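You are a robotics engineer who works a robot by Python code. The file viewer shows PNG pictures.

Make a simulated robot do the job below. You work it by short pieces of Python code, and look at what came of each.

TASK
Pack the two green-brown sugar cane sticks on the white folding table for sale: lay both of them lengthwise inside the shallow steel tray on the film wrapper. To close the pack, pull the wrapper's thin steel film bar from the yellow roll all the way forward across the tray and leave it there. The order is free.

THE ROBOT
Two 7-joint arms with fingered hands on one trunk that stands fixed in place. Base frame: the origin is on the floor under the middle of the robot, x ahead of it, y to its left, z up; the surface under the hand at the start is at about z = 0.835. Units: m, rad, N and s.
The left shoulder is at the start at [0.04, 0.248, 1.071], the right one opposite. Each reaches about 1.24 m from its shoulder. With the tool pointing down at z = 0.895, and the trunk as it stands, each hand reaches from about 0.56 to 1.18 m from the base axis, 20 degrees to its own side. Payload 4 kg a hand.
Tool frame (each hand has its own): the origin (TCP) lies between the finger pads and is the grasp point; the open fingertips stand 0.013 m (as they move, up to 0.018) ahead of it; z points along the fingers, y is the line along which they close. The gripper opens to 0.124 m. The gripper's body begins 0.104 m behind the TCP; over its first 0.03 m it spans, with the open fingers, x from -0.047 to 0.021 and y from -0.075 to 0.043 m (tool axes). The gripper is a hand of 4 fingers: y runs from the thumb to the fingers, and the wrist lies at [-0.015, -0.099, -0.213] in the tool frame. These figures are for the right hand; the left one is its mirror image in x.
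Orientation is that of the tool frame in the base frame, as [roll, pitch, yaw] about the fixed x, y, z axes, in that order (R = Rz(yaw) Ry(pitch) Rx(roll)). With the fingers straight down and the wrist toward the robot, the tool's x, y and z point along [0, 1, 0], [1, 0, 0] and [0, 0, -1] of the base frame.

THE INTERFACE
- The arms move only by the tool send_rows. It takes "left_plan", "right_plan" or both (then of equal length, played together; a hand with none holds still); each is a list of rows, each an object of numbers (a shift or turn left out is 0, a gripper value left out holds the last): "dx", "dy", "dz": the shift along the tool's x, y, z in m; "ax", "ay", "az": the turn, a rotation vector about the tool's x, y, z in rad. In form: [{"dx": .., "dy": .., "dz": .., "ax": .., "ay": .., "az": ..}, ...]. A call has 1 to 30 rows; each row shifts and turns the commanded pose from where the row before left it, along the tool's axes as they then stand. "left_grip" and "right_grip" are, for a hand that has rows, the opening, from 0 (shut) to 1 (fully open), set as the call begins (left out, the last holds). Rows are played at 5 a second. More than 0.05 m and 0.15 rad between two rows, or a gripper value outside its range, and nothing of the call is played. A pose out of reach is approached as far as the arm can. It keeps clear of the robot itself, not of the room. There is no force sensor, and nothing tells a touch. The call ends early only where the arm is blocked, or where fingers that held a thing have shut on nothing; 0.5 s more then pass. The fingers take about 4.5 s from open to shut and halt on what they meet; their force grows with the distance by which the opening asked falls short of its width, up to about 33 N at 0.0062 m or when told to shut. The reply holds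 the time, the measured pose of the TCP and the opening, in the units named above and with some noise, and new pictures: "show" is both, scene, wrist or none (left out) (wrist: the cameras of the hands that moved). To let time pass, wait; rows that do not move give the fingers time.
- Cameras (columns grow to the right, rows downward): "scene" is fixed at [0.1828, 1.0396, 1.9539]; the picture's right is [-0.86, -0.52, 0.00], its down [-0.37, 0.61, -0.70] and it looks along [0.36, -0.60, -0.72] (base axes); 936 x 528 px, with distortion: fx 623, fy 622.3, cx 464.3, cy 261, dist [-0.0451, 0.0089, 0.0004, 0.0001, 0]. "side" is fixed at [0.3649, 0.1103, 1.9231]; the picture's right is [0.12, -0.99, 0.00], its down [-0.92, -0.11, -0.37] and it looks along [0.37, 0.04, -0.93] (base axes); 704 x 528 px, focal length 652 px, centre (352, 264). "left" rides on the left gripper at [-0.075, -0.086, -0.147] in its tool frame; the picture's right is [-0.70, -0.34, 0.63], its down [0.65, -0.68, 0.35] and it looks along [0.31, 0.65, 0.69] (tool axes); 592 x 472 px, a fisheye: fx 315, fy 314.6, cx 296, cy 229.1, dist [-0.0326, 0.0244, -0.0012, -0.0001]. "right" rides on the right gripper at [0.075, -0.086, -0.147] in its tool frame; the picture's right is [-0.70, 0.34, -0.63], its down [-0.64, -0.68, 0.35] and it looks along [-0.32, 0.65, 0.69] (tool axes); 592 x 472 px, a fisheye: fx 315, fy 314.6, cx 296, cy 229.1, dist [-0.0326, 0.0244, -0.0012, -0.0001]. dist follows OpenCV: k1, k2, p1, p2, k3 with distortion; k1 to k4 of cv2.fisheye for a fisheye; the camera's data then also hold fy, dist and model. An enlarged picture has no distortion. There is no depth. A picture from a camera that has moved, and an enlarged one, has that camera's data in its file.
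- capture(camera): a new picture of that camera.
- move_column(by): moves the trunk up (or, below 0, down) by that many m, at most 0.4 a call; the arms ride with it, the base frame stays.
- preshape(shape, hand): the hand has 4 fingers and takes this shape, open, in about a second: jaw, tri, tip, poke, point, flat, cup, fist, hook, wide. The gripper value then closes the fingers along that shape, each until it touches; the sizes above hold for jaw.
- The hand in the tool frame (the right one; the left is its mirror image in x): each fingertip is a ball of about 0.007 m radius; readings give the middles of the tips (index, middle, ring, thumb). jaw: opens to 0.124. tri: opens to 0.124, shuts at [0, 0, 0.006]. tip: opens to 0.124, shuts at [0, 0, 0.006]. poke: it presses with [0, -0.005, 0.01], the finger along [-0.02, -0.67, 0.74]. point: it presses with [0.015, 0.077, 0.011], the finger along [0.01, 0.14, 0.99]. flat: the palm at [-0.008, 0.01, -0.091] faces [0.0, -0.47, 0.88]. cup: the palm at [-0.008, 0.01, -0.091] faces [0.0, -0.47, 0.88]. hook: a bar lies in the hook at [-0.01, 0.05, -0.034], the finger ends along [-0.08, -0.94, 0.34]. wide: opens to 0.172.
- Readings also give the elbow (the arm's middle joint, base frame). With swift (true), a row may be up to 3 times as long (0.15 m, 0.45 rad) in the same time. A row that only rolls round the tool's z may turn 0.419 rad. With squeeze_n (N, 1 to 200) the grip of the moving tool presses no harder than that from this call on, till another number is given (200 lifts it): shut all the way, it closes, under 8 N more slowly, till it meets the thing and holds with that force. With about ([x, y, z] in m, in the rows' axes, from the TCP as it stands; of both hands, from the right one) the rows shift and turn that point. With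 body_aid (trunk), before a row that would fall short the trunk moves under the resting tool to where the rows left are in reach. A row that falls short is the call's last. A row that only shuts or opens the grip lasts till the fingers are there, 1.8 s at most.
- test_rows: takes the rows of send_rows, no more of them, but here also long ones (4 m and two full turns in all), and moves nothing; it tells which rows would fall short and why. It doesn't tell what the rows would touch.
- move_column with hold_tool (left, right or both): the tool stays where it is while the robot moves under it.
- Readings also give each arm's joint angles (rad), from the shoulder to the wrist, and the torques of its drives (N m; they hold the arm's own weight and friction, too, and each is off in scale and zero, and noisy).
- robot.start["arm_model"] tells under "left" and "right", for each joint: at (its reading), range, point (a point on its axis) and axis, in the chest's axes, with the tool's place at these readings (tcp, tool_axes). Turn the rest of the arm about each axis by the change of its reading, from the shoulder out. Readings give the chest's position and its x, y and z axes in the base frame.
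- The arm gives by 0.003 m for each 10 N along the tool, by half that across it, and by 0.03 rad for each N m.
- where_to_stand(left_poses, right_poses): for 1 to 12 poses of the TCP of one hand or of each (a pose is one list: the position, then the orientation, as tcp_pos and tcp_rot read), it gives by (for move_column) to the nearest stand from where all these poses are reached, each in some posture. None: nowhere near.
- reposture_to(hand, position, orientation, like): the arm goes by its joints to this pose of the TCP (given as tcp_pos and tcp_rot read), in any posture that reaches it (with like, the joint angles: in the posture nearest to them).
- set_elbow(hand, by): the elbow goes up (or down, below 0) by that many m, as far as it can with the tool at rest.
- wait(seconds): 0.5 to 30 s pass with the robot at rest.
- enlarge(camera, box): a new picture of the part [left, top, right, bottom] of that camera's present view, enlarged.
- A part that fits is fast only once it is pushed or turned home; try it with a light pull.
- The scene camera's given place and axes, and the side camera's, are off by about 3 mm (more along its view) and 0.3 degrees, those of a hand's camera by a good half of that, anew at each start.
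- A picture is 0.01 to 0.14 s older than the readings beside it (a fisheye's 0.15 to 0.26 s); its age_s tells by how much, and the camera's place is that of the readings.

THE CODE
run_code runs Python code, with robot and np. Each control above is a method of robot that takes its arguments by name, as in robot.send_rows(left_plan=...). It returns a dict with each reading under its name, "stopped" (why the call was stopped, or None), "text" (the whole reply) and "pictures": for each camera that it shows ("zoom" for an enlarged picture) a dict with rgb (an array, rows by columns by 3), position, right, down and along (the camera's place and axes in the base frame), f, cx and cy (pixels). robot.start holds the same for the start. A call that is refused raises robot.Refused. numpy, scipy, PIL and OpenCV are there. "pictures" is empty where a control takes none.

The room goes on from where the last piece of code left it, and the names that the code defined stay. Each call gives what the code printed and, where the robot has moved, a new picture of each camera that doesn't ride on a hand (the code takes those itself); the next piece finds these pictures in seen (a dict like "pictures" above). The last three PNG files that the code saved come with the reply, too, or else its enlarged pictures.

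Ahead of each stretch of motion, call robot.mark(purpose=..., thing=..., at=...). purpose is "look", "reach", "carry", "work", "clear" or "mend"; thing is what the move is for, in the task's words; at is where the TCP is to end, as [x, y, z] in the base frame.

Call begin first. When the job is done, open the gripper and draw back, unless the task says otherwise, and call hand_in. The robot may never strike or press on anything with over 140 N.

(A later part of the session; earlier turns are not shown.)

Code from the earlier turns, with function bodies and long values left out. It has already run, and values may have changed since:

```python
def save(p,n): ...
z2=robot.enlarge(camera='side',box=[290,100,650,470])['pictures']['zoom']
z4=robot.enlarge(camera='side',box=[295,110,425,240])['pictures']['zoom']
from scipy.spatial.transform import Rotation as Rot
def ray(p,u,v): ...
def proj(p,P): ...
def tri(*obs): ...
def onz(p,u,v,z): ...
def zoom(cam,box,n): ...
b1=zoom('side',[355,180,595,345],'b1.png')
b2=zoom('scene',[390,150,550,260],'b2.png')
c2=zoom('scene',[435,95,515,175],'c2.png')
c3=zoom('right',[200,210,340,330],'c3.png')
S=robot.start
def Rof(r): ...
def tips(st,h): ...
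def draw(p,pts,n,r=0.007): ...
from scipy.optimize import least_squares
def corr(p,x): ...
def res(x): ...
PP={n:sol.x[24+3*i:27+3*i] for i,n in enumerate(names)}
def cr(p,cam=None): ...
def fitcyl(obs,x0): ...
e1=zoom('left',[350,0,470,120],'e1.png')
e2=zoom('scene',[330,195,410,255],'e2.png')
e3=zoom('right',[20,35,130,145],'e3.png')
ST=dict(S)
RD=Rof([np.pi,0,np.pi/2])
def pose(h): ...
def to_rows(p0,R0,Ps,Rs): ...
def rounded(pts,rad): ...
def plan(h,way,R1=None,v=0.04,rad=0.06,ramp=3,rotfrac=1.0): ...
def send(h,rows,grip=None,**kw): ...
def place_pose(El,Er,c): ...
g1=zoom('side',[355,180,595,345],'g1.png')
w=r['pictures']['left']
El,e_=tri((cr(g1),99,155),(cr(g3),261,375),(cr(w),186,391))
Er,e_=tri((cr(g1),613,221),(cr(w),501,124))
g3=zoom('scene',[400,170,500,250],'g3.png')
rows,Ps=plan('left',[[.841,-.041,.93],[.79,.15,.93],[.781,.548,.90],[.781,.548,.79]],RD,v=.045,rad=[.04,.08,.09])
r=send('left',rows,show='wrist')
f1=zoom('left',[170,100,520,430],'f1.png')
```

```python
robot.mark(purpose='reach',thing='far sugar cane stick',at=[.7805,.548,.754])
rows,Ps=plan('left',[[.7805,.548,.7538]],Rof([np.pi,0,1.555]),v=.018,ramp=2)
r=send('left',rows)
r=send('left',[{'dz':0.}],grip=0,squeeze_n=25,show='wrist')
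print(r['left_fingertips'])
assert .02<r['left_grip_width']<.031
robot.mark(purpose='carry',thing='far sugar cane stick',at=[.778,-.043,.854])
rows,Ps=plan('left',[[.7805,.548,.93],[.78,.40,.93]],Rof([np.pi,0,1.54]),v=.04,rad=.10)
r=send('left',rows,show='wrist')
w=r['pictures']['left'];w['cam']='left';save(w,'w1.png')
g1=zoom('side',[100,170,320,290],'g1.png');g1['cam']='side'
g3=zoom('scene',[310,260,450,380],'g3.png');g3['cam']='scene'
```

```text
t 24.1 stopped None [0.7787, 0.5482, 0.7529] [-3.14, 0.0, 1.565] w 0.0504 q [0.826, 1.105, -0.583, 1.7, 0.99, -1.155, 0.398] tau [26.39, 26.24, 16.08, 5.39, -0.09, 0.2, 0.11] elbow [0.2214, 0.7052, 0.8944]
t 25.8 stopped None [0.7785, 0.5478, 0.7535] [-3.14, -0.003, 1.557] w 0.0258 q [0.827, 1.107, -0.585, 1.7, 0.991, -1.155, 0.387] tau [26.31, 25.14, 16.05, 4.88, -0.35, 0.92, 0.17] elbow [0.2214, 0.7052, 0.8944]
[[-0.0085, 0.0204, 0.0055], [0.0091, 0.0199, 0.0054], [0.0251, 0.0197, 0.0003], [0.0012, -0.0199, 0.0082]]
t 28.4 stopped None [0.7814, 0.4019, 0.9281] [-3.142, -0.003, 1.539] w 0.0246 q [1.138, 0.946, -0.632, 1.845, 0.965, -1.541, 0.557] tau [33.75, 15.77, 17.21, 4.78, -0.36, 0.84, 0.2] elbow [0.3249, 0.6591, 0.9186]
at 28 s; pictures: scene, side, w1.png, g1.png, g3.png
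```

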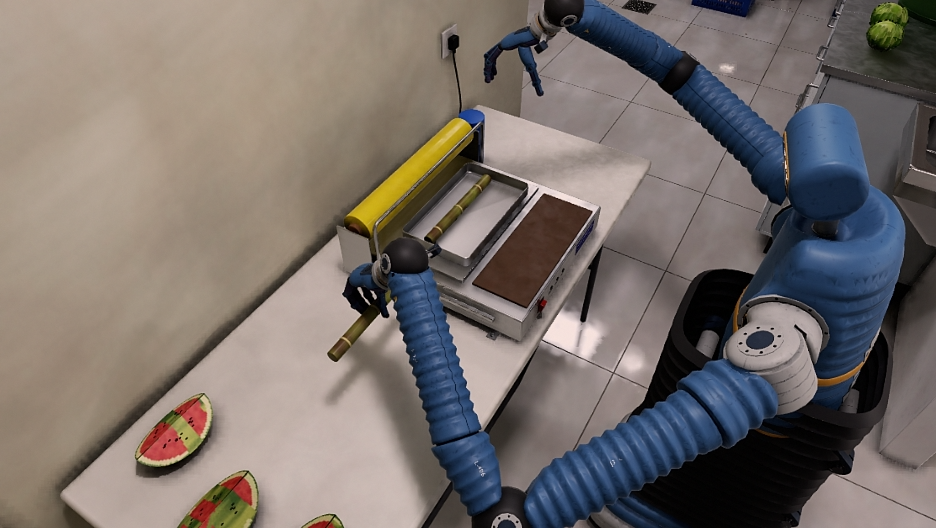

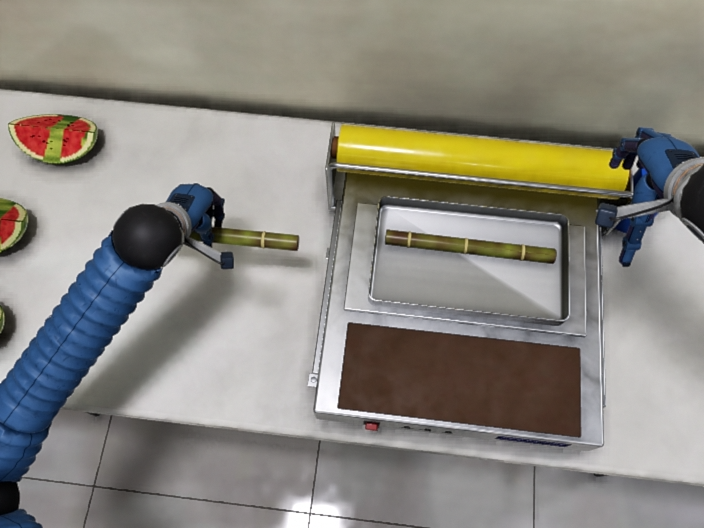

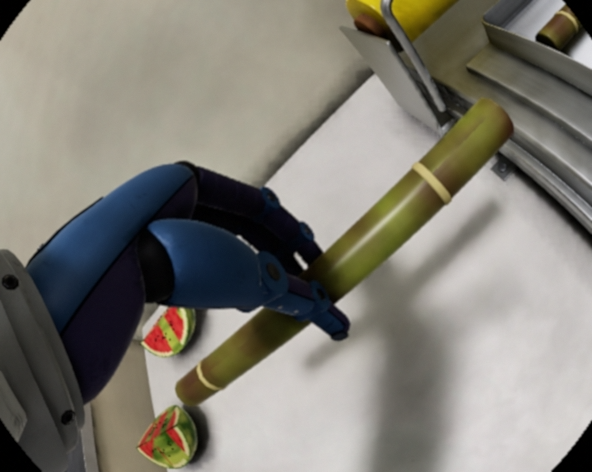

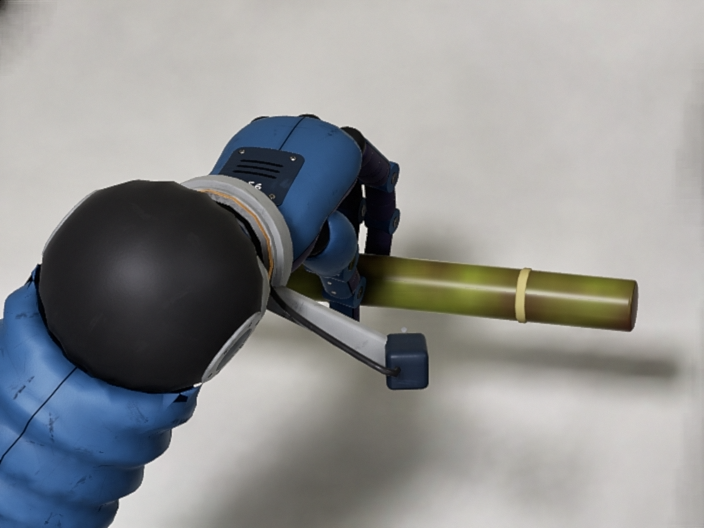

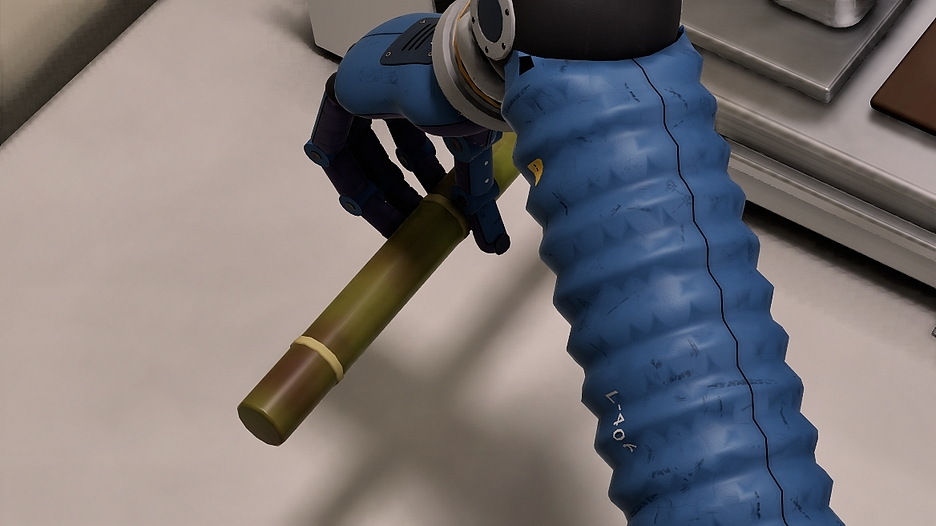

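```python
sd=dict(seen['side']);sd['cam']='side'
print('A in tray',onz(cr(sd),387,237,.852),onz(cr(sd),555,256,.852))
El,e_=tri((cr(w),187,393),(cr(g3),260,424));print(El,e_)
Er,e_=tri((cr(g1),633,305),(cr(w),497,117));print(Er,e_)
p,R=pose('left');print(R.T@(El-p),R.T@(Er-p))
pt,R1=place_pose(El,Er,[.779,-.0412,.893]);print(pt,Rot.from_matrix(R1).as_euler('xyz'))
rows,Ps=plan('left',[[.7755,-.041,.928],[.7755,-.041,.892]],Rof([np.pi,0,1.525]),v=.04,rad=.035,rotfrac=.8)
r=send('left',rows,show='wrist')
w=r['pictures']['left'];w['cam']='left';save(w,'w1.png')
g1=zoom('side',[355,180,595,345],'g1.png');g1['cam']='side'
g3=zoom('scene',[390,160,550,270],'g3.png');g3['cam']='scene'
```

```text
A in tray [0.8495 0.1065 0.852 ] [ 0.847 -0.192  0.852]
[0.7835 0.5528 0.9304] [0.0006, 0.0006]
[0.7886 0.2528 0.9268] [0.0003, 0.0003]
[ 0.1509 -0.0027 -0.0019] [-0.1488  0.012   0.0008]
[ 0.7743 -0.042   0.8925] [3.1414 0.009  1.522 ]
t 32.5 stopped None [0.7747, -0.0431, 0.8933] [3.138, 0.004, 1.529] w 0.0238 q [1.304, 0.302, -0.972, 1.782, 0.609, -1.782, 1.002] tau [43.54, -0.72, 16.66, 6.38, -0.69, 0.57, 0.19] elbow [0.5109, 0.3741, 0.8878]
at 33 s; pictures: scene, side, w1.png, g1.png, g3.png
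```

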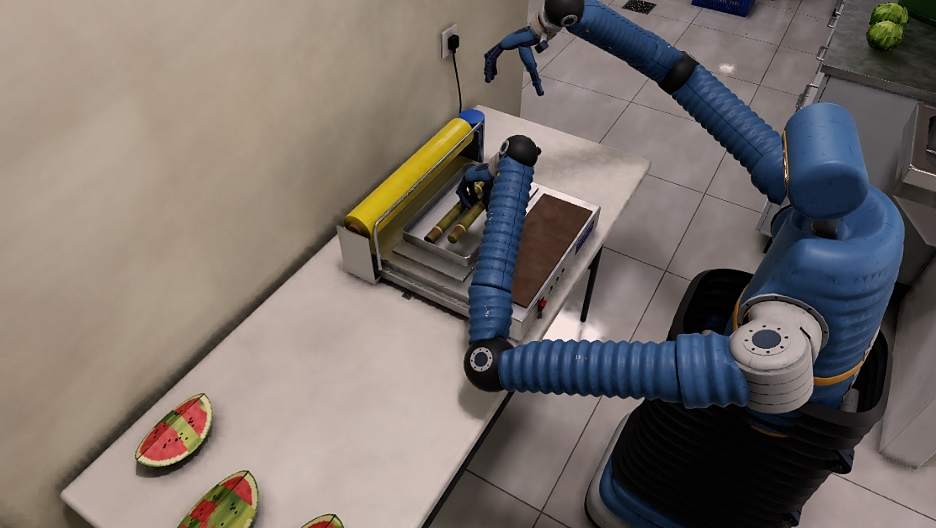

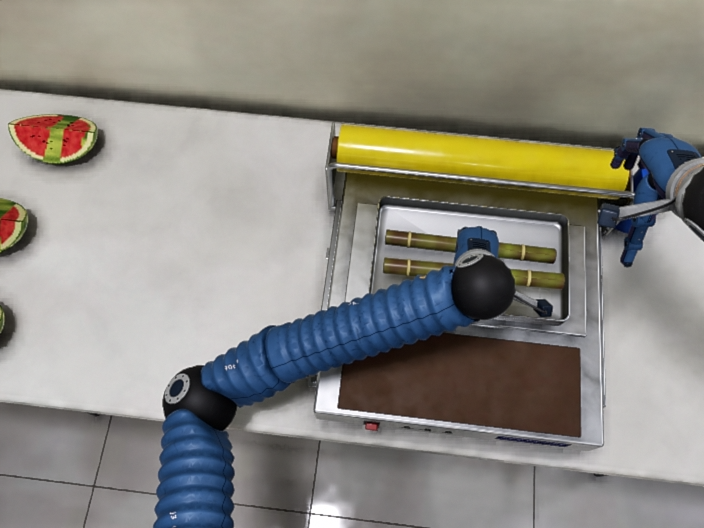

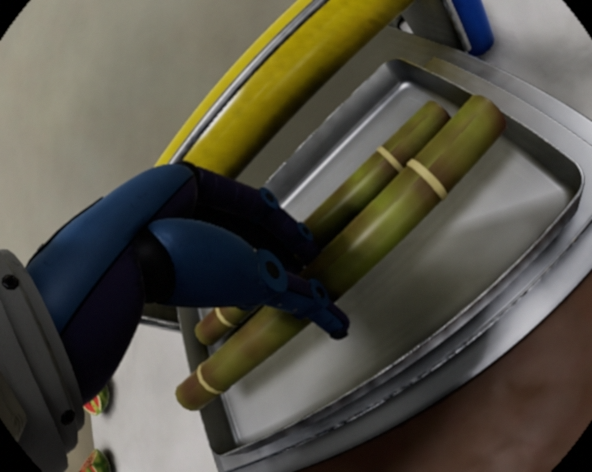

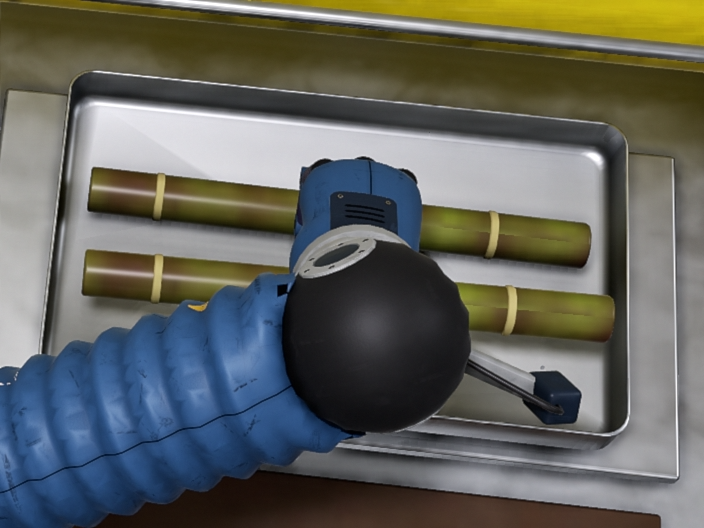

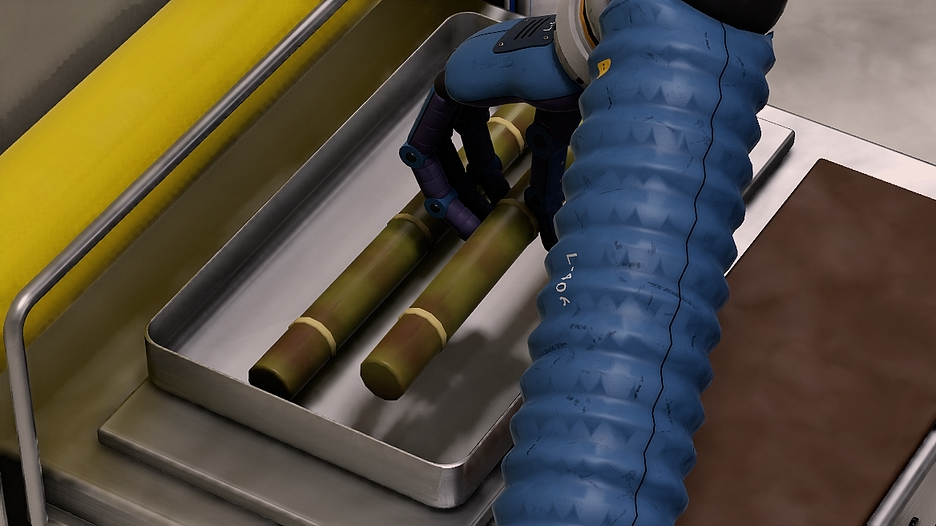

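```python
El,e_=tri((cr(g1),85,272),(cr(g3),382,380),(cr(w),187,399));print(El,e_)
Er,e_=tri((cr(g1),611,319),(cr(w),488,112));print(Er,e_)
assert El[1]<.118 and Er[1]>-.202
robot.mark(purpose='carry',thing='far sugar cane stick',at=[.775,-.0415,.854])
rows,Ps=plan('left',[[.775,-.0415,.8537]],Rof([np.pi,.004,1.52]),v=.014,ramp=2)
r=send('left',rows)
robot.mark(purpose='clear',thing='far sugar cane stick',at=[.775,-.0415,.854])
r=send('left',[{'dz':0.}],grip=.36,show='wrist')
print(r['left_fingertips'])
save(r['pictures']['left'],'w1.png')
g3=zoom('scene',[390,160,550,270],'g3.png');g3['cam']='scene'
```

```text
[0.7763 0.1088 0.8951] [0.0024, 0.0015, 0.0017]
[ 0.7839 -0.191   0.8975] [0.0025, 0.0025]
t 34.0 stopped None [0.7757, -0.0396, 0.8545] [3.14, 0.0, 1.522] w 0.0238 q [1.257, 0.318, -0.99, 1.789, 0.578, -1.74, 0.998] tau [40.86, -0.21, 14.53, 6.91, -0.37, 0.26, 0.23] elbow [0.4986, 0.383, 0.8647]
t 36.3 stopped None [0.7759, -0.0397, 0.8542] [-3.142, 0.0, 1.522] w 0.0461 q [1.257, 0.318, -0.99, 1.787, 0.579, -1.738, 0.998] tau [40.65, -0.25, 14.62, 5.79, -0.7, 0.31, 0.22] elbow [0.5033, 0.3798, 0.8658]
[[-0.0081, 0.0305, 0.0046], [0.0082, 0.029, 0.0046], [0.0247, 0.0309, 0.0004], [-0.0002, -0.0317, 0.0076]]
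at 36 s; pictures: scene, side, w1.png, g3.png
```

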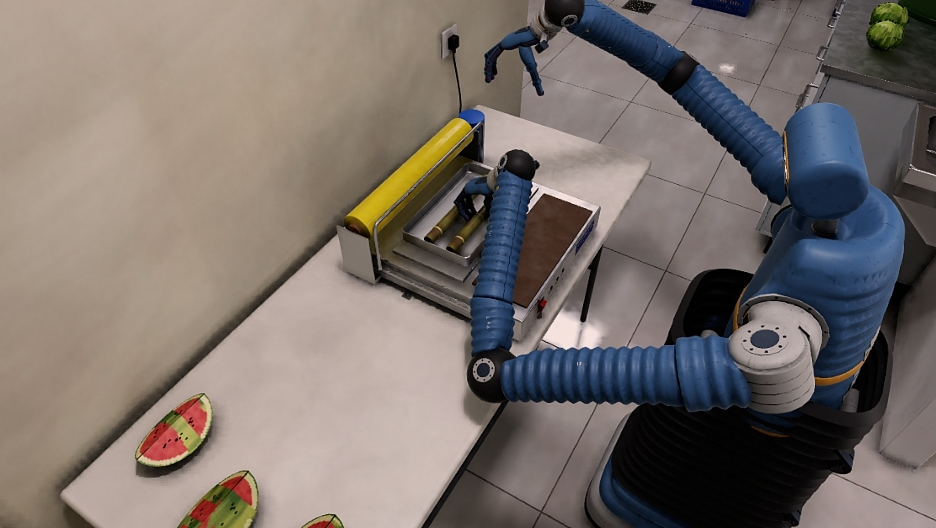

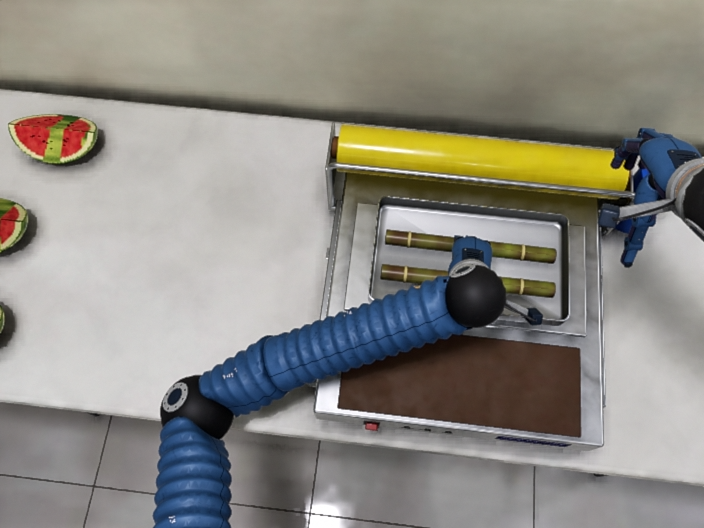

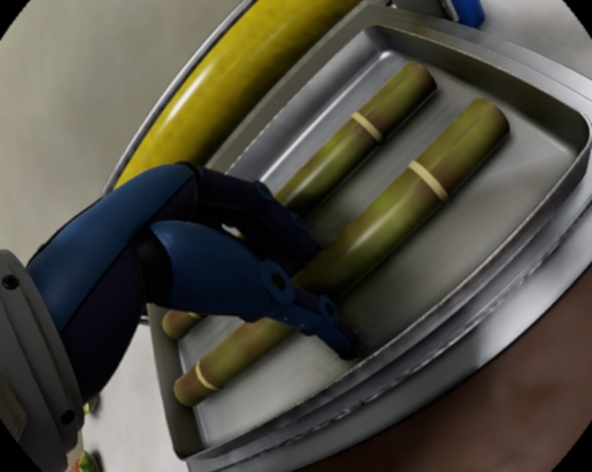

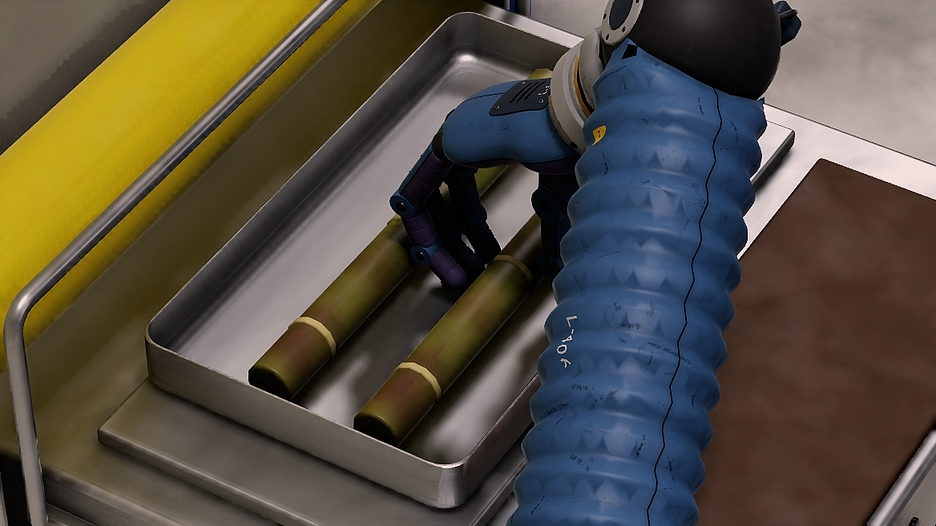

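```python
p0,R0=pose('left')
W=[[.776,-.04,.95],[.80,-.04,1.0],[.925,-.04,1.0],[.925,-.04,.955],[.8,-.04,.955],[.7,-.04,.955],[.65,-.04,.955],[.6,-.04,.955],[.6,-.04,1.02],[.6,.2,1.08]]
t=robot.test_rows(left_plan=to_rows(p0,R0,W,[RD]*len(W)));print(t['text'],t.keys())
AM=S['arm_model']
def fk(h,q,st=None):
    st=st or ST;m=AM[h];pts=np.array(m['point']+[m['tcp']],float);ax=np.array(m['axis'],float);T=np.array(m['tool_axes'],float).T
    for i in range(7):
        R=Rot.from_rotvec(ax[i]/np.linalg.norm(ax[i])*(q[i]-m['at'][i])).as_matrix()
        pts[i+1:]=pts[i]+(pts[i+1:]-pts[i])@R.T;ax[i+1:]=ax[i+1:]@R.T;T=R@T
    C=np.array(st['chest axes']).T
    return np.array(st['chest position'])+pts@C.T,C@T
def ik(h,p,R,q0):
    rg=np.array(AM[h]['range'])
    def f(q):
        P,T=fk(h,q);return np.r_[(P[-1]-p)*100,Rot.from_matrix(T.T@R).as_rotvec()*30,(q-q0)*.1]
    s=least_squares(f,np.clip(q0,rg[:,0]+.031,rg[:,1]-.031),bounds=(rg[:,0]+.03,rg[:,1]-.03));return s.x,np.abs(s.fun[:6]).max()
for h in('left','right'):
    q=np.array(ST[h+'_joint angles'])
    for wp in (W if h=='left' else W[2:-1]):
        q,e=ik(h,np.array(wp),RD,q);print(h,wp,q.round(2),round(e,3),fk(h,q)[0][3].round(3))
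```

```text
every row is in reach
left fingertips at the last pose, as now bent (base frame): [[0.631, 0.192, 1.074], [0.63, 0.209, 1.074], [0.632, 0.225, 1.078], [0.569, 0.2, 1.072]] dict_keys(['stopped', 'text', 'every row is in reach', 'left fingertips at the last pose, as now bent (base frame)', 'pictures'])
left [0.776, -0.04, 0.95] [ 1.36  0.28 -0.93  1.75  0.64 -1.85  1.01] 0.0 [0.525 0.36  0.917]
left [0.8, -0.04, 1.0] [ 1.44  0.25 -0.91  1.67  0.67 -1.86  0.96] 0.0 [0.538 0.345 0.952]
left [0.925, -0.04, 1.0] [ 1.52  0.17 -0.92  1.3   0.65 -1.66  0.79] 0.0 [0.552 0.303 0.991]
left [0.925, -0.04, 0.955] [ 1.46  0.18 -0.94  1.32  0.63 -1.62  0.81] 0.0 [0.547 0.309 0.964]
left [0.8, -0.04, 0.955] [ 1.38  0.27 -0.93  1.69  0.64 -1.82  0.97] 0.0 [0.529 0.353 0.925]
left [0.7, -0.04, 0.955] [ 1.33  0.3  -0.92  1.93  0.66 -1.98  1.1 ] 0.0 [0.518 0.368 0.903]
left [0.65, -0.04, 0.955] [ 1.41  0.36 -1.03  2.04  0.77 -1.98  1.26] 0.0 [0.521 0.397 0.938]
left [0.6, -0.04, 0.955] [ 1.48  0.4  -1.12  2.15  0.88 -1.98  1.41] 0.0 [0.524 0.415 0.975]
left [0.6, -0.04, 1.02] [ 1.62  0.4  -1.12  2.11  1.01 -1.98  1.44] 0.0 [0.532 0.415 1.041]
left [0.6, 0.2, 1.08] [ 1.59  0.86 -0.89  2.22  1.21 -1.88  1.14] 0.0 [0.403 0.619 1.05 ]
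right [0.925, -0.04, 1.0] [ 1.67  0.37 -1.2   1.37 -2.21  1.51 -2.25] 0.0 [ 0.538 -0.409  1.059]
right [0.925, -0.04, 0.955] [ 1.62  0.38 -1.22  1.39 -2.24  1.47 -2.23] 0.0 [ 0.535 -0.415  1.035]
right [0.8, -0.04, 0.955] [ 1.59  0.5  -1.21  1.76 -2.23  1.62 -2.03] 0.0 [ 0.511 -0.472  1.022]
right [0.7, -0.04, 0.955] [ 1.57  0.56 -1.2   2.   -2.21  1.74 -1.88] 0.0 [ 0.496 -0.5    1.016]
right [0.65, -0.04, 0.955] [ 1.56  0.58 -1.19  2.12 -2.19  1.8  -1.81] 0.0 [ 0.492 -0.507  1.014]
right [0.6, -0.04, 0.955] [ 1.56  0.58 -1.18  2.22 -2.17  1.86 -1.73] 0.0 [ 0.49  -0.511  1.013]
right [0.6, -0.04, 1.02] [ 1.64  0.56 -1.12  2.18 -2.07  1.91 -1.75] 0.0 [ 0.499 -0.5    1.051]
at 36 s; pictures: scene, side
```

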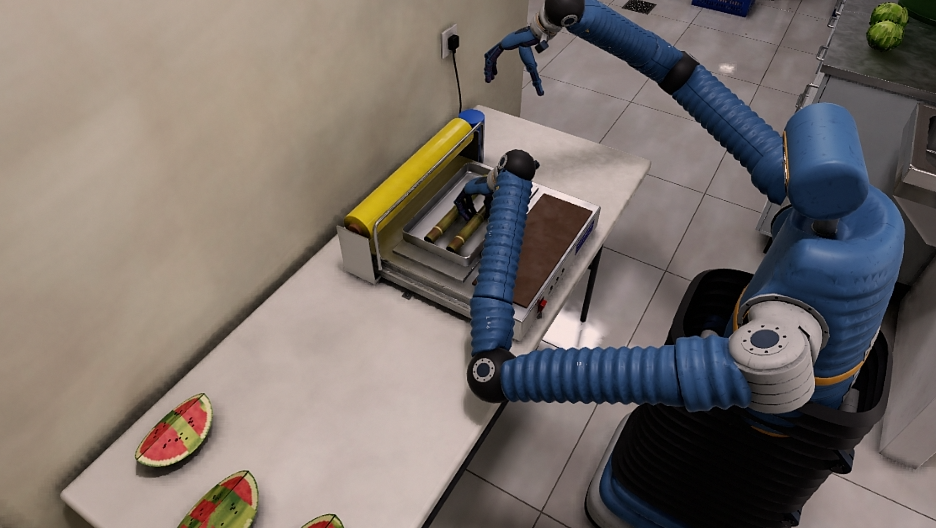

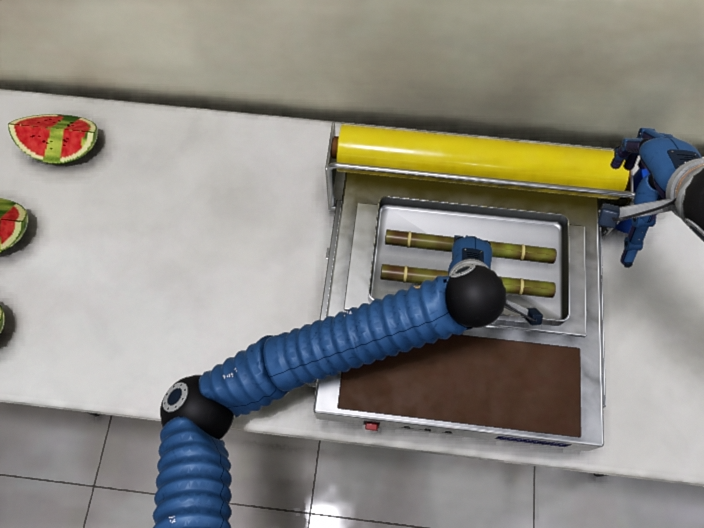

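```python
lr,LP=plan('left',[[.776,-.04,.945],[.78,.42,.97]],RD,v=.045,rad=.05)
rr,RP=plan('right',[[.925,-.035,1.05],[.925,-.035,.99]],RD,v=.035,rad=.05)
n=max(len(lr),len(rr)+6)
rr=[{'dz':0.}]*(n-len(rr))+rr; lr=lr+[{'dz':0.}]*(n-len(lr))
print(n,LP[:,1].round(2),RP[:,1].round(2))
print(robot.test_rows(left_plan=lr,right_plan=rr)['text'])
robot.mark(purpose='reach',thing='steel film bar',at=[.925,-.035,.954])
r=robot.send_rows(left_plan=lr,right_plan=rr,right_grip=.26,show='wrist');ST.update(r)
print(r['text'])
save(r['pictures']['right'],'w1.png')
h1=zoom('right',[130,130,430,430],'h1.png');h1['cam']='right'
draw(cr(h1),[[.926,y,.954] for y in np.arange(-.2,.12,.04)],'h1.png',r=.005)
g3=zoom('scene',[390,120,490,200],'g3.png');g3['cam']='scene'
```

```text
18 [-0.04 -0.04 -0.03  0.    0.04  0.09  0.13  0.18  0.22  0.26  0.31  0.35  0.39  0.41  0.42] [-0.19 -0.17 -0.16 -0.14 -0.12 -0.1  -0.08 -0.06 -0.04 -0.04 -0.04 -0.04]
every row is in reach
left fingertips at the last pose, as now bent (base frame): [[0.811, 0.412, 0.964], [0.81, 0.429, 0.964], [0.812, 0.445, 0.968], [0.749, 0.42, 0.962]]
right fingertips at the last pose, as now bent (base frame): [[0.993, -0.027, 0.987], [0.993, -0.044, 0.987], [0.994, -0.061, 0.992], [0.855, -0.035, 0.99]]
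clock: 41.2
left_tcp_pos: [0.7835, 0.4181, 0.968]
left_tcp_rot: [-3.139, 0.005, 1.563]
left_grip_width: 0.0448
left_shape: jaw
left_fingertips: [[-0.0081, 0.0305, 0.0046], [0.0082, 0.029, 0.0046], [0.0247, 0.0309, 0.0004], [0.0001, -0.0299, 0.0065]]
left_joint angles: [1.189, 0.939, -0.602, 1.813, 0.991, -1.6, 0.541]
left_joint torques: [33.4, 14.46, 15.8, 4.53, -0.38, 0.56, 0.22]
left_elbow: [0.3341, 0.6581, 0.9341]
right_tcp_pos: [0.9242, -0.0366, 0.9899]
right_tcp_rot: [3.142, 0.001, 1.571]
right_grip_width: 0.032
right_shape: jaw
right_fingertips: [[0.0088, 0.0223, 0.0054], [-0.0089, 0.0223, 0.0051], [-0.0253, 0.0232, -0.0003], [-0.0007, -0.0235, 0.007]]
right_joint angles: [1.662, 0.386, -1.206, 1.395, -2.213, 1.508, -2.234]
right_joint torques: [40.46, 1.38, 14.58, -0.36, -1.02, -0.74, -0.05]
right_elbow: [0.5363, -0.4116, 1.0568]
left joints allow a turn about the tool's z of: [3.316, -2.618]
right joints allow a turn about the tool's z of: [2.094, -0.698]
trunk travel left (down, up): [-0.234, 0.244]
chest position: [0.0061, 0.0033, 1.0759]
chest axes: [[0.9889, -0.0003, -0.1485], [0.0, 1.0, -0.0023], [0.1485, 0.0023, 0.9889]]
at 41 s; pictures: scene, side, w1.png, h1.png, g3.png
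```

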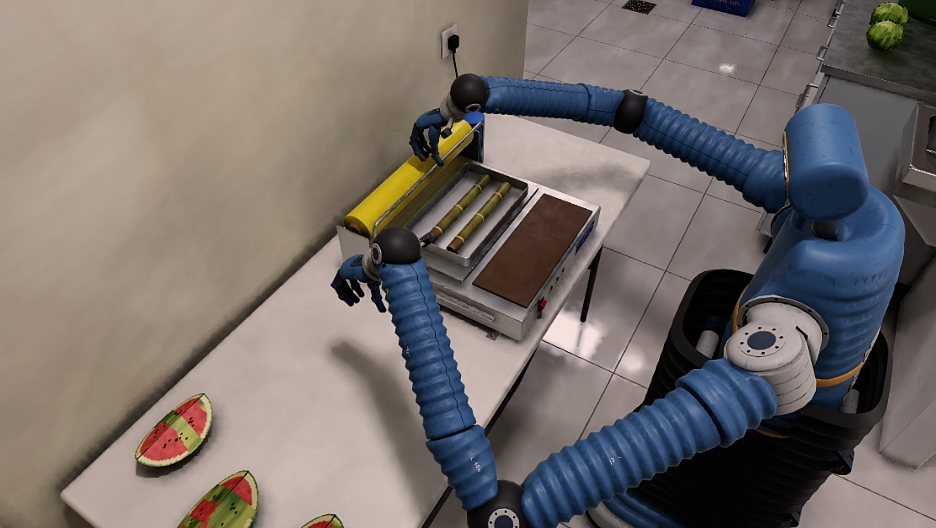

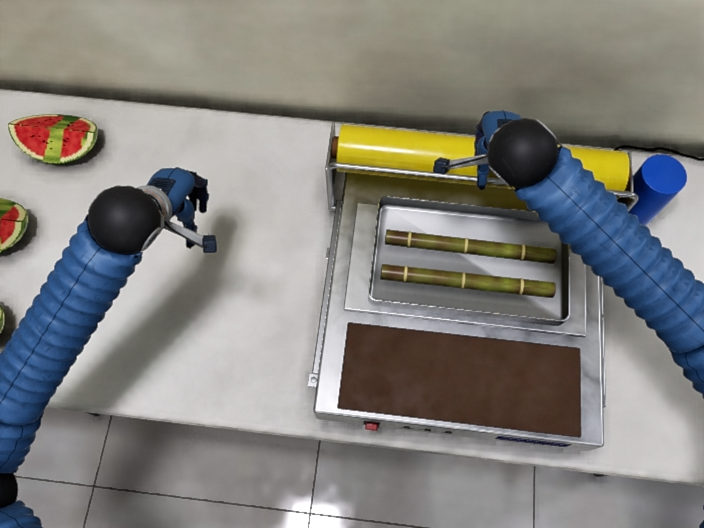

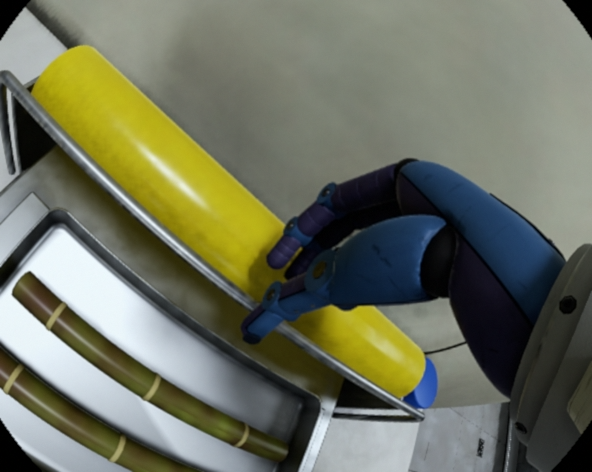

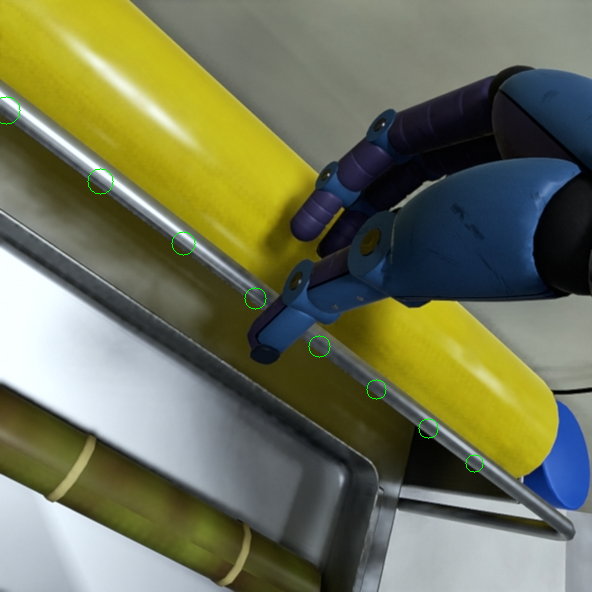

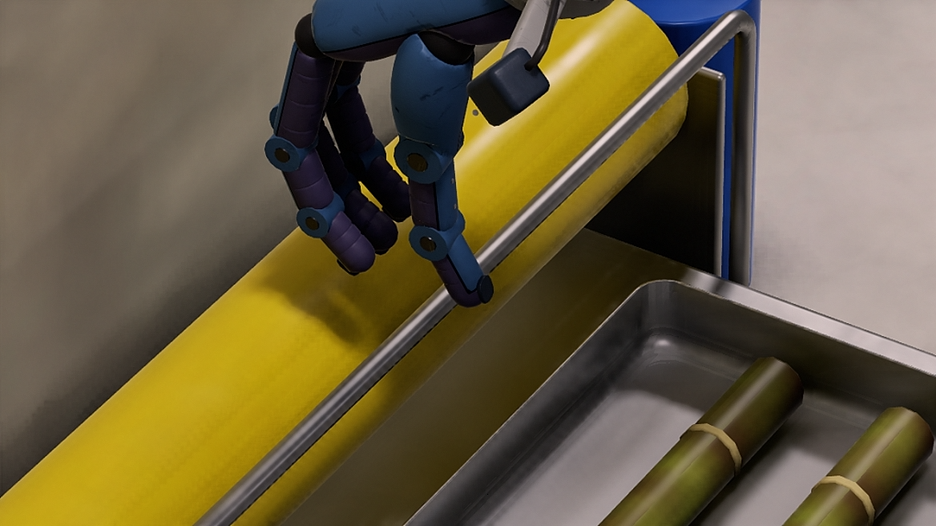

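```python
w=r['pictures']['right'];w['cam']='right'
h2=zoom('side',[600,160,680,240],'h2.png');h2['cam']='side'
print('barR',tri((cr(c2),512,187),(cr(c3),331,335),(cr(h1),568,529)))
print('barL',tri((cr(e2),520,257),(cr(e1),141,392),(cr(e3),166,217),(cr(z4),236,228),(cr(w),5,77)))
bo=[(z4,300,215),(z4,300,238),(z4,700,255),(z4,700,279),(c3,2,37),(c3,2,75),(c2,138,523),(c2,171,523),(e1,498,1),(e1,526,1),(e1,150,370),(e1,160,385),(e2,757,1),(e2,806,1),(e2,535,215),(e2,556,243),(h1,1,81),(h1,1,112),(h1,200,238),(h1,200,263)]
print('bar',fitcyl(bo,[.925,.958,.006]))
for u,v in [(131,1),(310,170),(540,384)]:
    o,d=ray(cr(h1),u,v);n=np.cross(d,[0,1,0]);n/=np.linalg.norm(n);print('roll r',abs((np.array([.991,0,.906])-o)@n))
h3=zoom('right',[200,220,340,360],'h3.png');h3['cam']='right'
draw(cr(h3),tips(ST,'right'),'h3.png')
draw(cr(g3),tips(ST,'right'),'g3.png')
```

```text
barR (array([ 0.9273, -0.2948,  0.952 ]), [0.0022, 0.0002, 0.0024])
barL (array([0.9268, 0.2109, 0.9519]), [0.0011, 0.0015, 0.0023, 0.003, 0.004])
bar (array([0.9282, 0.953 , 0.0046]), array([-0.0002,  0.0004, -0.0001,  0.0007,  0.0006, -0.0002, -0.0007,  0.0005,  0.001 , -0.0009, -0.0002,  0.0004, -0.0003,  0.0008, -0.0005,  0.0007,  0.0008,
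       -0.0014, -0.0002, -0.0009]))
roll r 0.04385759597974228
roll r 0.04177547237247636
roll r 0.039562589197231914
at 41 s; pictures: h2.png, h3.png, g3.png
```

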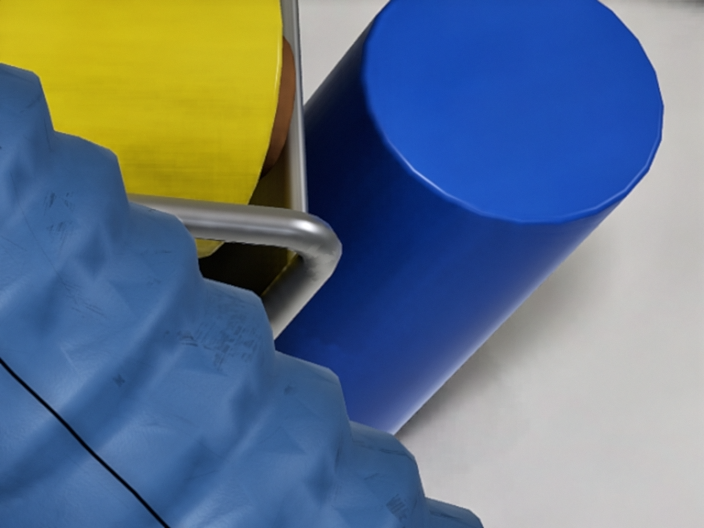

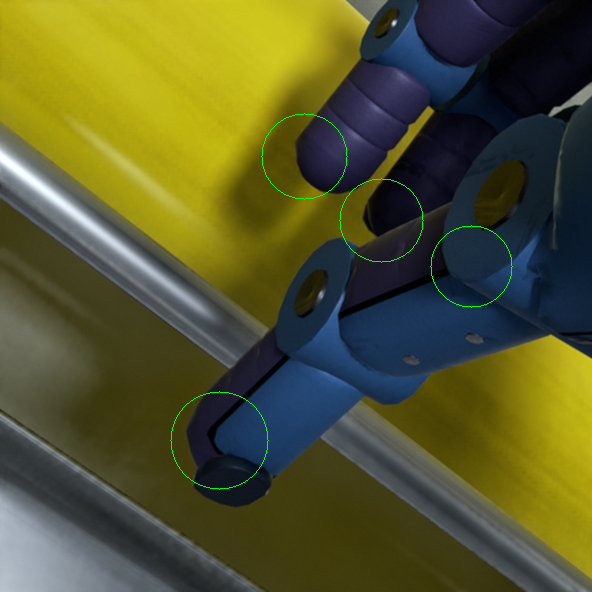

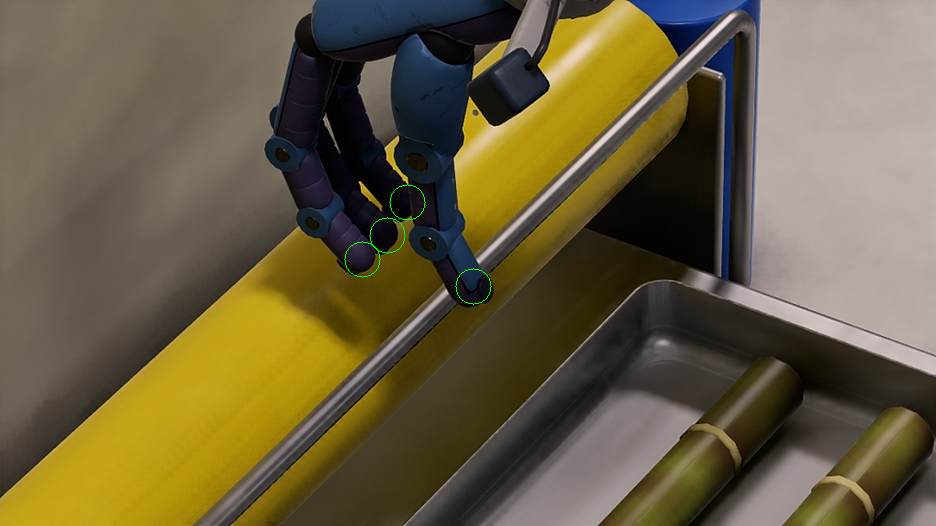

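```python
robot.mark(purpose='reach',thing='steel film bar',at=[.9235,-.037,.952])
rows,Ps=plan('right',[[.9235,-.037,.952]],RD,v=.016,ramp=2)
r=send('right',rows)
r=send('right',[{'dz':0.}],grip=0,squeeze_n=25,show='wrist')
print(r['right_fingertips'])
h3=zoom('right',[200,220,340,360],'h3.png');h3['cam']='right'
g3=zoom('scene',[390,130,490,210],'g3.png');g3['cam']='scene'
```

```text
t 42.9 stopped None [0.9242, -0.0341, 0.9541] [3.142, 0.001, 1.571] w 0.032 q [1.625, 0.396, -1.227, 1.415, -2.236, 1.477, -2.21] tau [41.65, 1.67, 14.71, -1.34, -0.93, -0.21, -0.01] elbow [0.5289, -0.4161, 1.042]
t 44.8 stopped None [0.9213, -0.0344, 0.953] [-3.141, 0.0, 1.576] w 0.0065 q [1.625, 0.396, -1.229, 1.419, -2.236, 1.477, -2.211] tau [43.43, 4.76, 17.46, -2.52, -2.66, -1.08, 0.13] elbow [0.5302, -0.4166, 1.0415]
[[0.006, 0.0084, 0.0047], [-0.0087, 0.0089, 0.0051], [-0.026, 0.0129, 0.0004], [-0.001, -0.0091, 0.0073]]
at 45 s; pictures: scene, side, h3.png, g3.png
```

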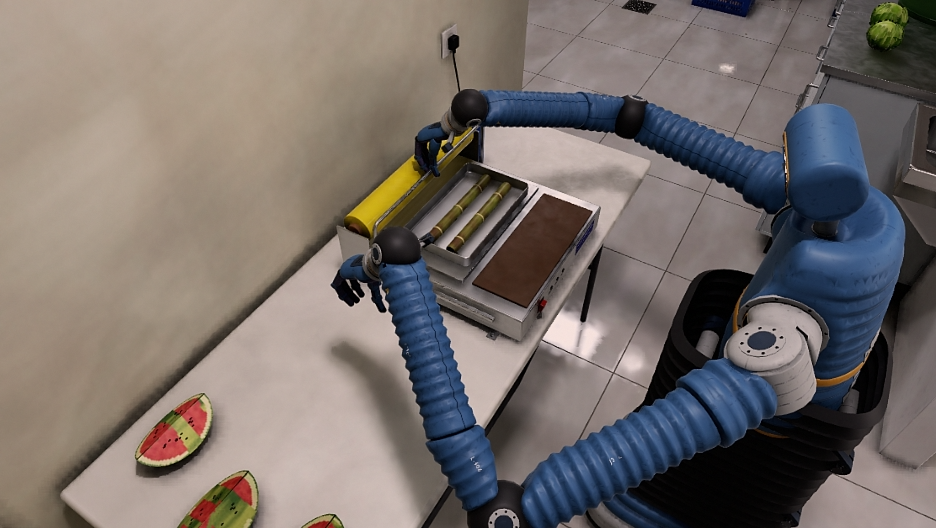

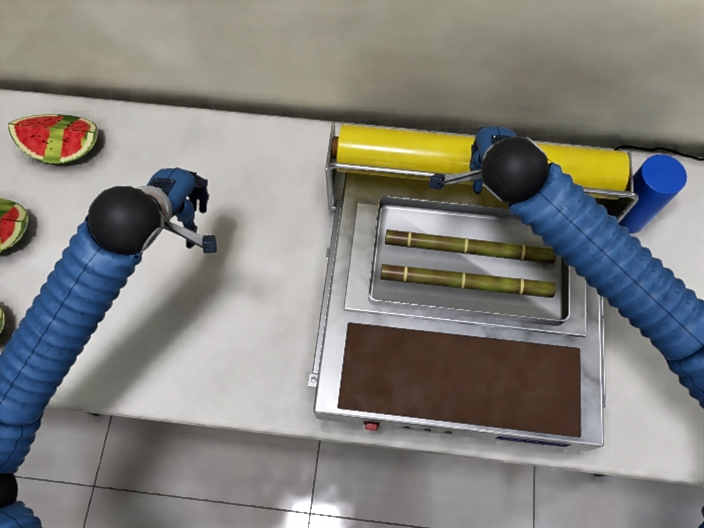

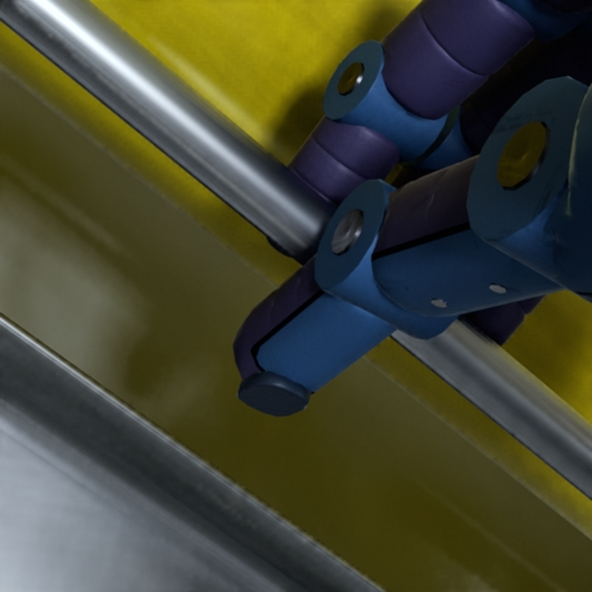

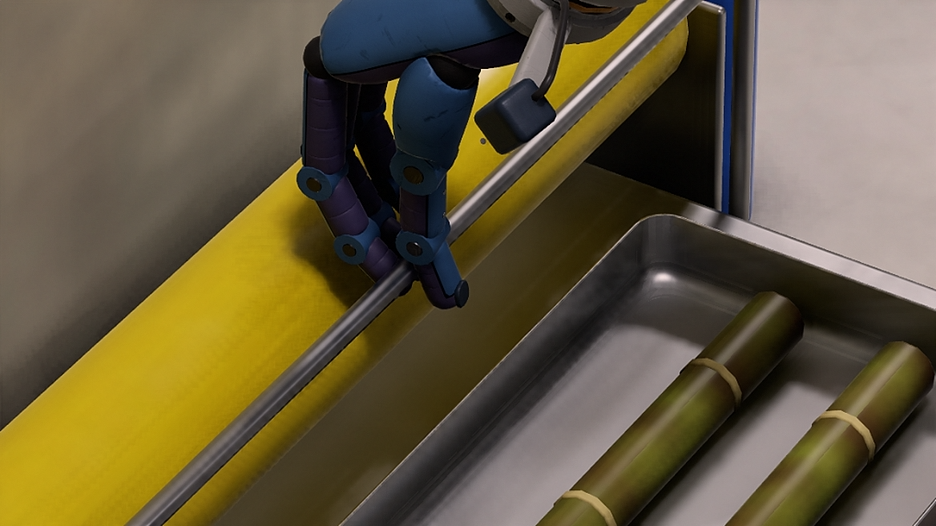

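```python
robot.mark(purpose='work',thing='steel film bar',at=[.615,-.035,.953])
steps=[.004,.008,.012,.016,.02,.02,.02,.02,.02,.02,.018,.014,.010,.006]
print(sum(steps))
r=send('right',[{'dy':-s} for s in steps],show='wrist')
print(r['right_fingertips'])
save(r['pictures']['right'],'w1.png')
h3=zoom('right',[200,220,340,360],'h3.png');h3['cam']='right'
g3=zoom('scene',[420,160,620,350],'g3.png');g3['cam']='scene'
```

```text
0.208
t 48.1 stopped None [0.7151, -0.0347, 0.9515] [-3.141, -0.001, 1.576] w 0.0053 q [1.576, 0.56, -1.203, 1.983, -2.211, 1.717, -1.897] tau [35.1, -0.15, 16.14, -0.82, -0.89, -0.62, 0.18] elbow [0.4968, -0.4965, 1.0205]
[[0.0069, 0.0106, 0.0063], [-0.0087, 0.0092, 0.006], [-0.0266, 0.014, 0.0009], [0.0001, -0.0059, 0.0066]]
at 48 s; pictures: scene, side, w1.png, h3.png, g3.png
```

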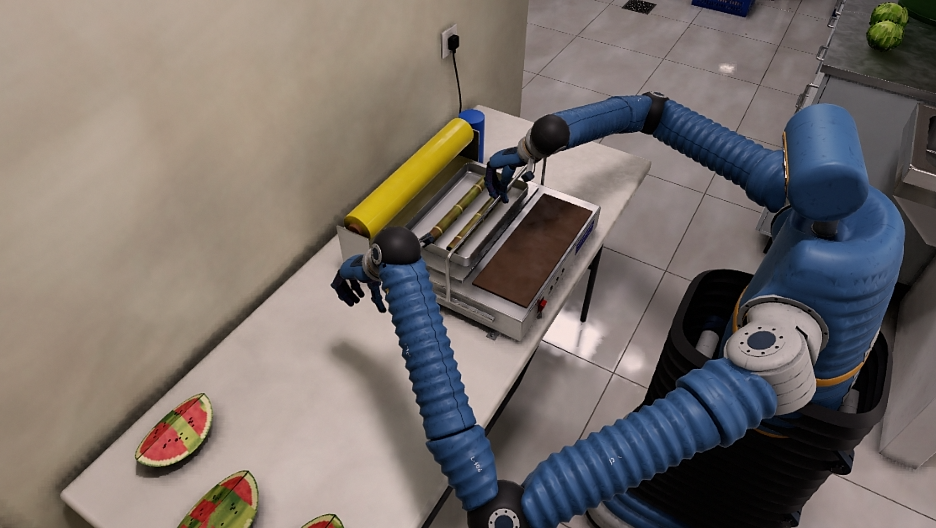

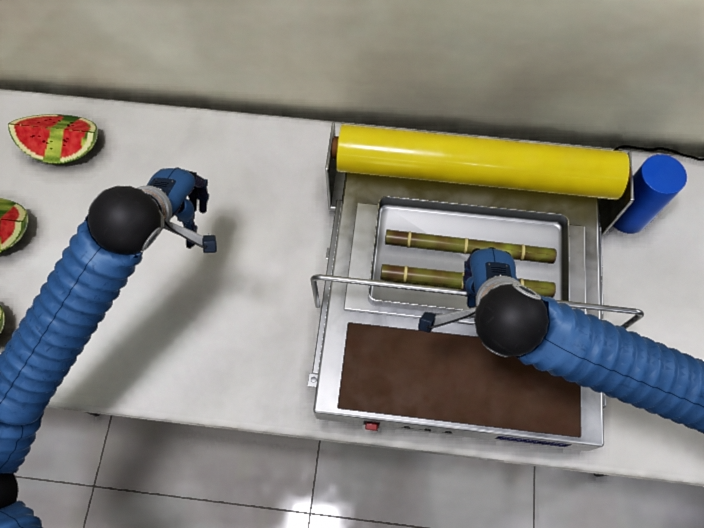

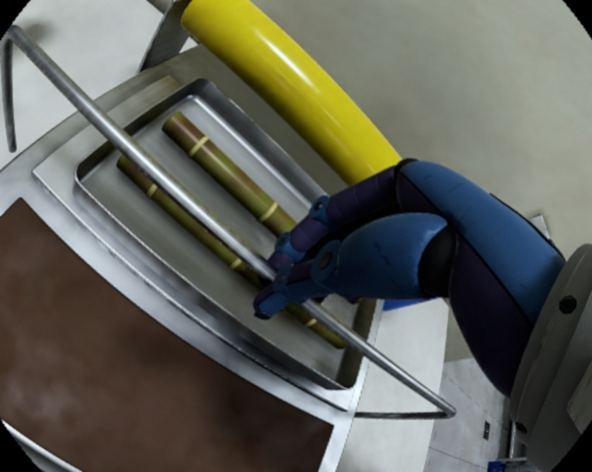

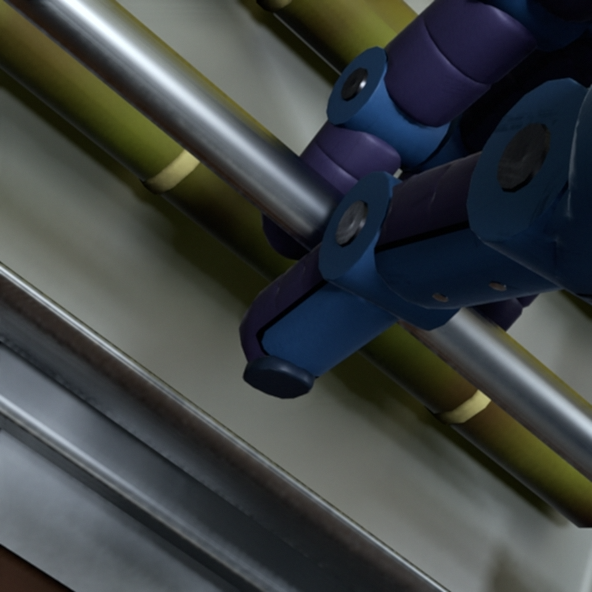

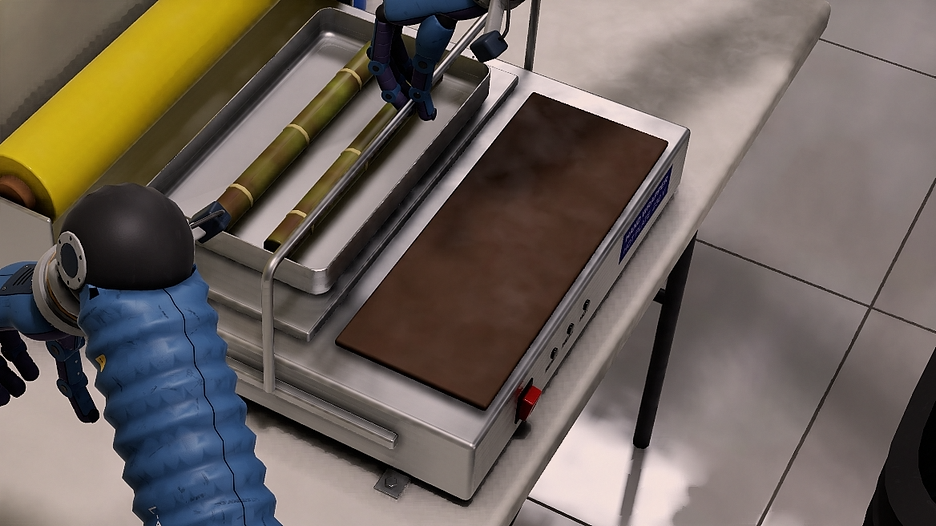

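```python
print('rail rear',onz(cr(z4),266,366,.80),'rail front',onz(cr(z2),150,389,.80))
def jac(h,q):
    P0=fk(h,q)[0][-1];return np.stack([(fk(h,q+1e-5*np.eye(7)[i])[0][-1]-P0)/1e-5 for i in range(7)],1)
def dforce(t0,r):
    J=jac('right',np.array(r['right_joint angles']));Wt=np.diag([1,1,1,1,3,3,3.])
    return np.linalg.lstsq(Wt@J.T,Wt@(np.array(r['right_joint torques'])-t0),rcond=None)[0]
t0=np.array(r['right_joint torques']);x_c=r['right_tcp_pos'][0];f0=np.mean(np.array(r['right_fingertips'])[:2,1])
for k in range(7):
    r=send('right',[{'dy':-.0075}]*2);x_c-=.015
    F=dforce(t0,r);lag=r['right_tcp_pos'][0]-x_c;df=np.mean(np.array(r['right_fingertips'])[:2,1])-f0
    print('   F',F.round(1),'lag',round(lag,4),'finger',round(df,4))
    if r['stopped'] or F[0]<-9 or lag+df>.004: break
h3=zoom('right',[200,220,340,360],'h3.png');h3['cam']='right'
g3=zoom('scene',[420,160,620,350],'g3.png');g3['cam']='scene'
```

```text
rail rear [0.9395 0.2055 0.8   ] rail front [0.603  0.2041 0.8   ]
t 48.8 stopped None [0.6994, -0.0347, 0.9507] [-3.141, -0.001, 1.576] w 0.0053 q [1.566, 0.565, -1.192, 2.018, -2.211, 1.74, -1.88] tau [35.13, 0.82, 17.32, -0.65, -1.1, -0.19, 0.04] elbow [0.4934, -0.5, 1.0175]
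   F [-0.5 -1.9  1.1] lag -0.0007 finger 0.0
t 49.7 stopped None [0.6854, -0.0365, 0.9509] [-3.141, -0.001, 1.576] w 0.0054 q [1.564, 0.571, -1.19, 2.051, -2.206, 1.758, -1.857] tau [36.95, 1.47, 16.74, -1.82, -1.31, -0.52, 0.13] elbow [0.4926, -0.5003, 1.0182]
   F [ 1.4 -1.6  1.9] lag 0.0003 finger 0.0
t 50.6 stopped None [0.6743, -0.0345, 0.9472] [-3.139, -0.003, 1.575] w 0.0031 q [1.562, 0.578, -1.189, 2.082, -2.199, 1.77, -1.834] tau [37.32, -1.17, 17.85, 4.87, 1.66, 0.48, 0.09] elbow [0.492, -0.5018, 1.0143]
   F [-15.1  -3.1   6.1] lag 0.0042 finger 0.0015
at 51 s; pictures: scene, side, h3.png, g3.png
```

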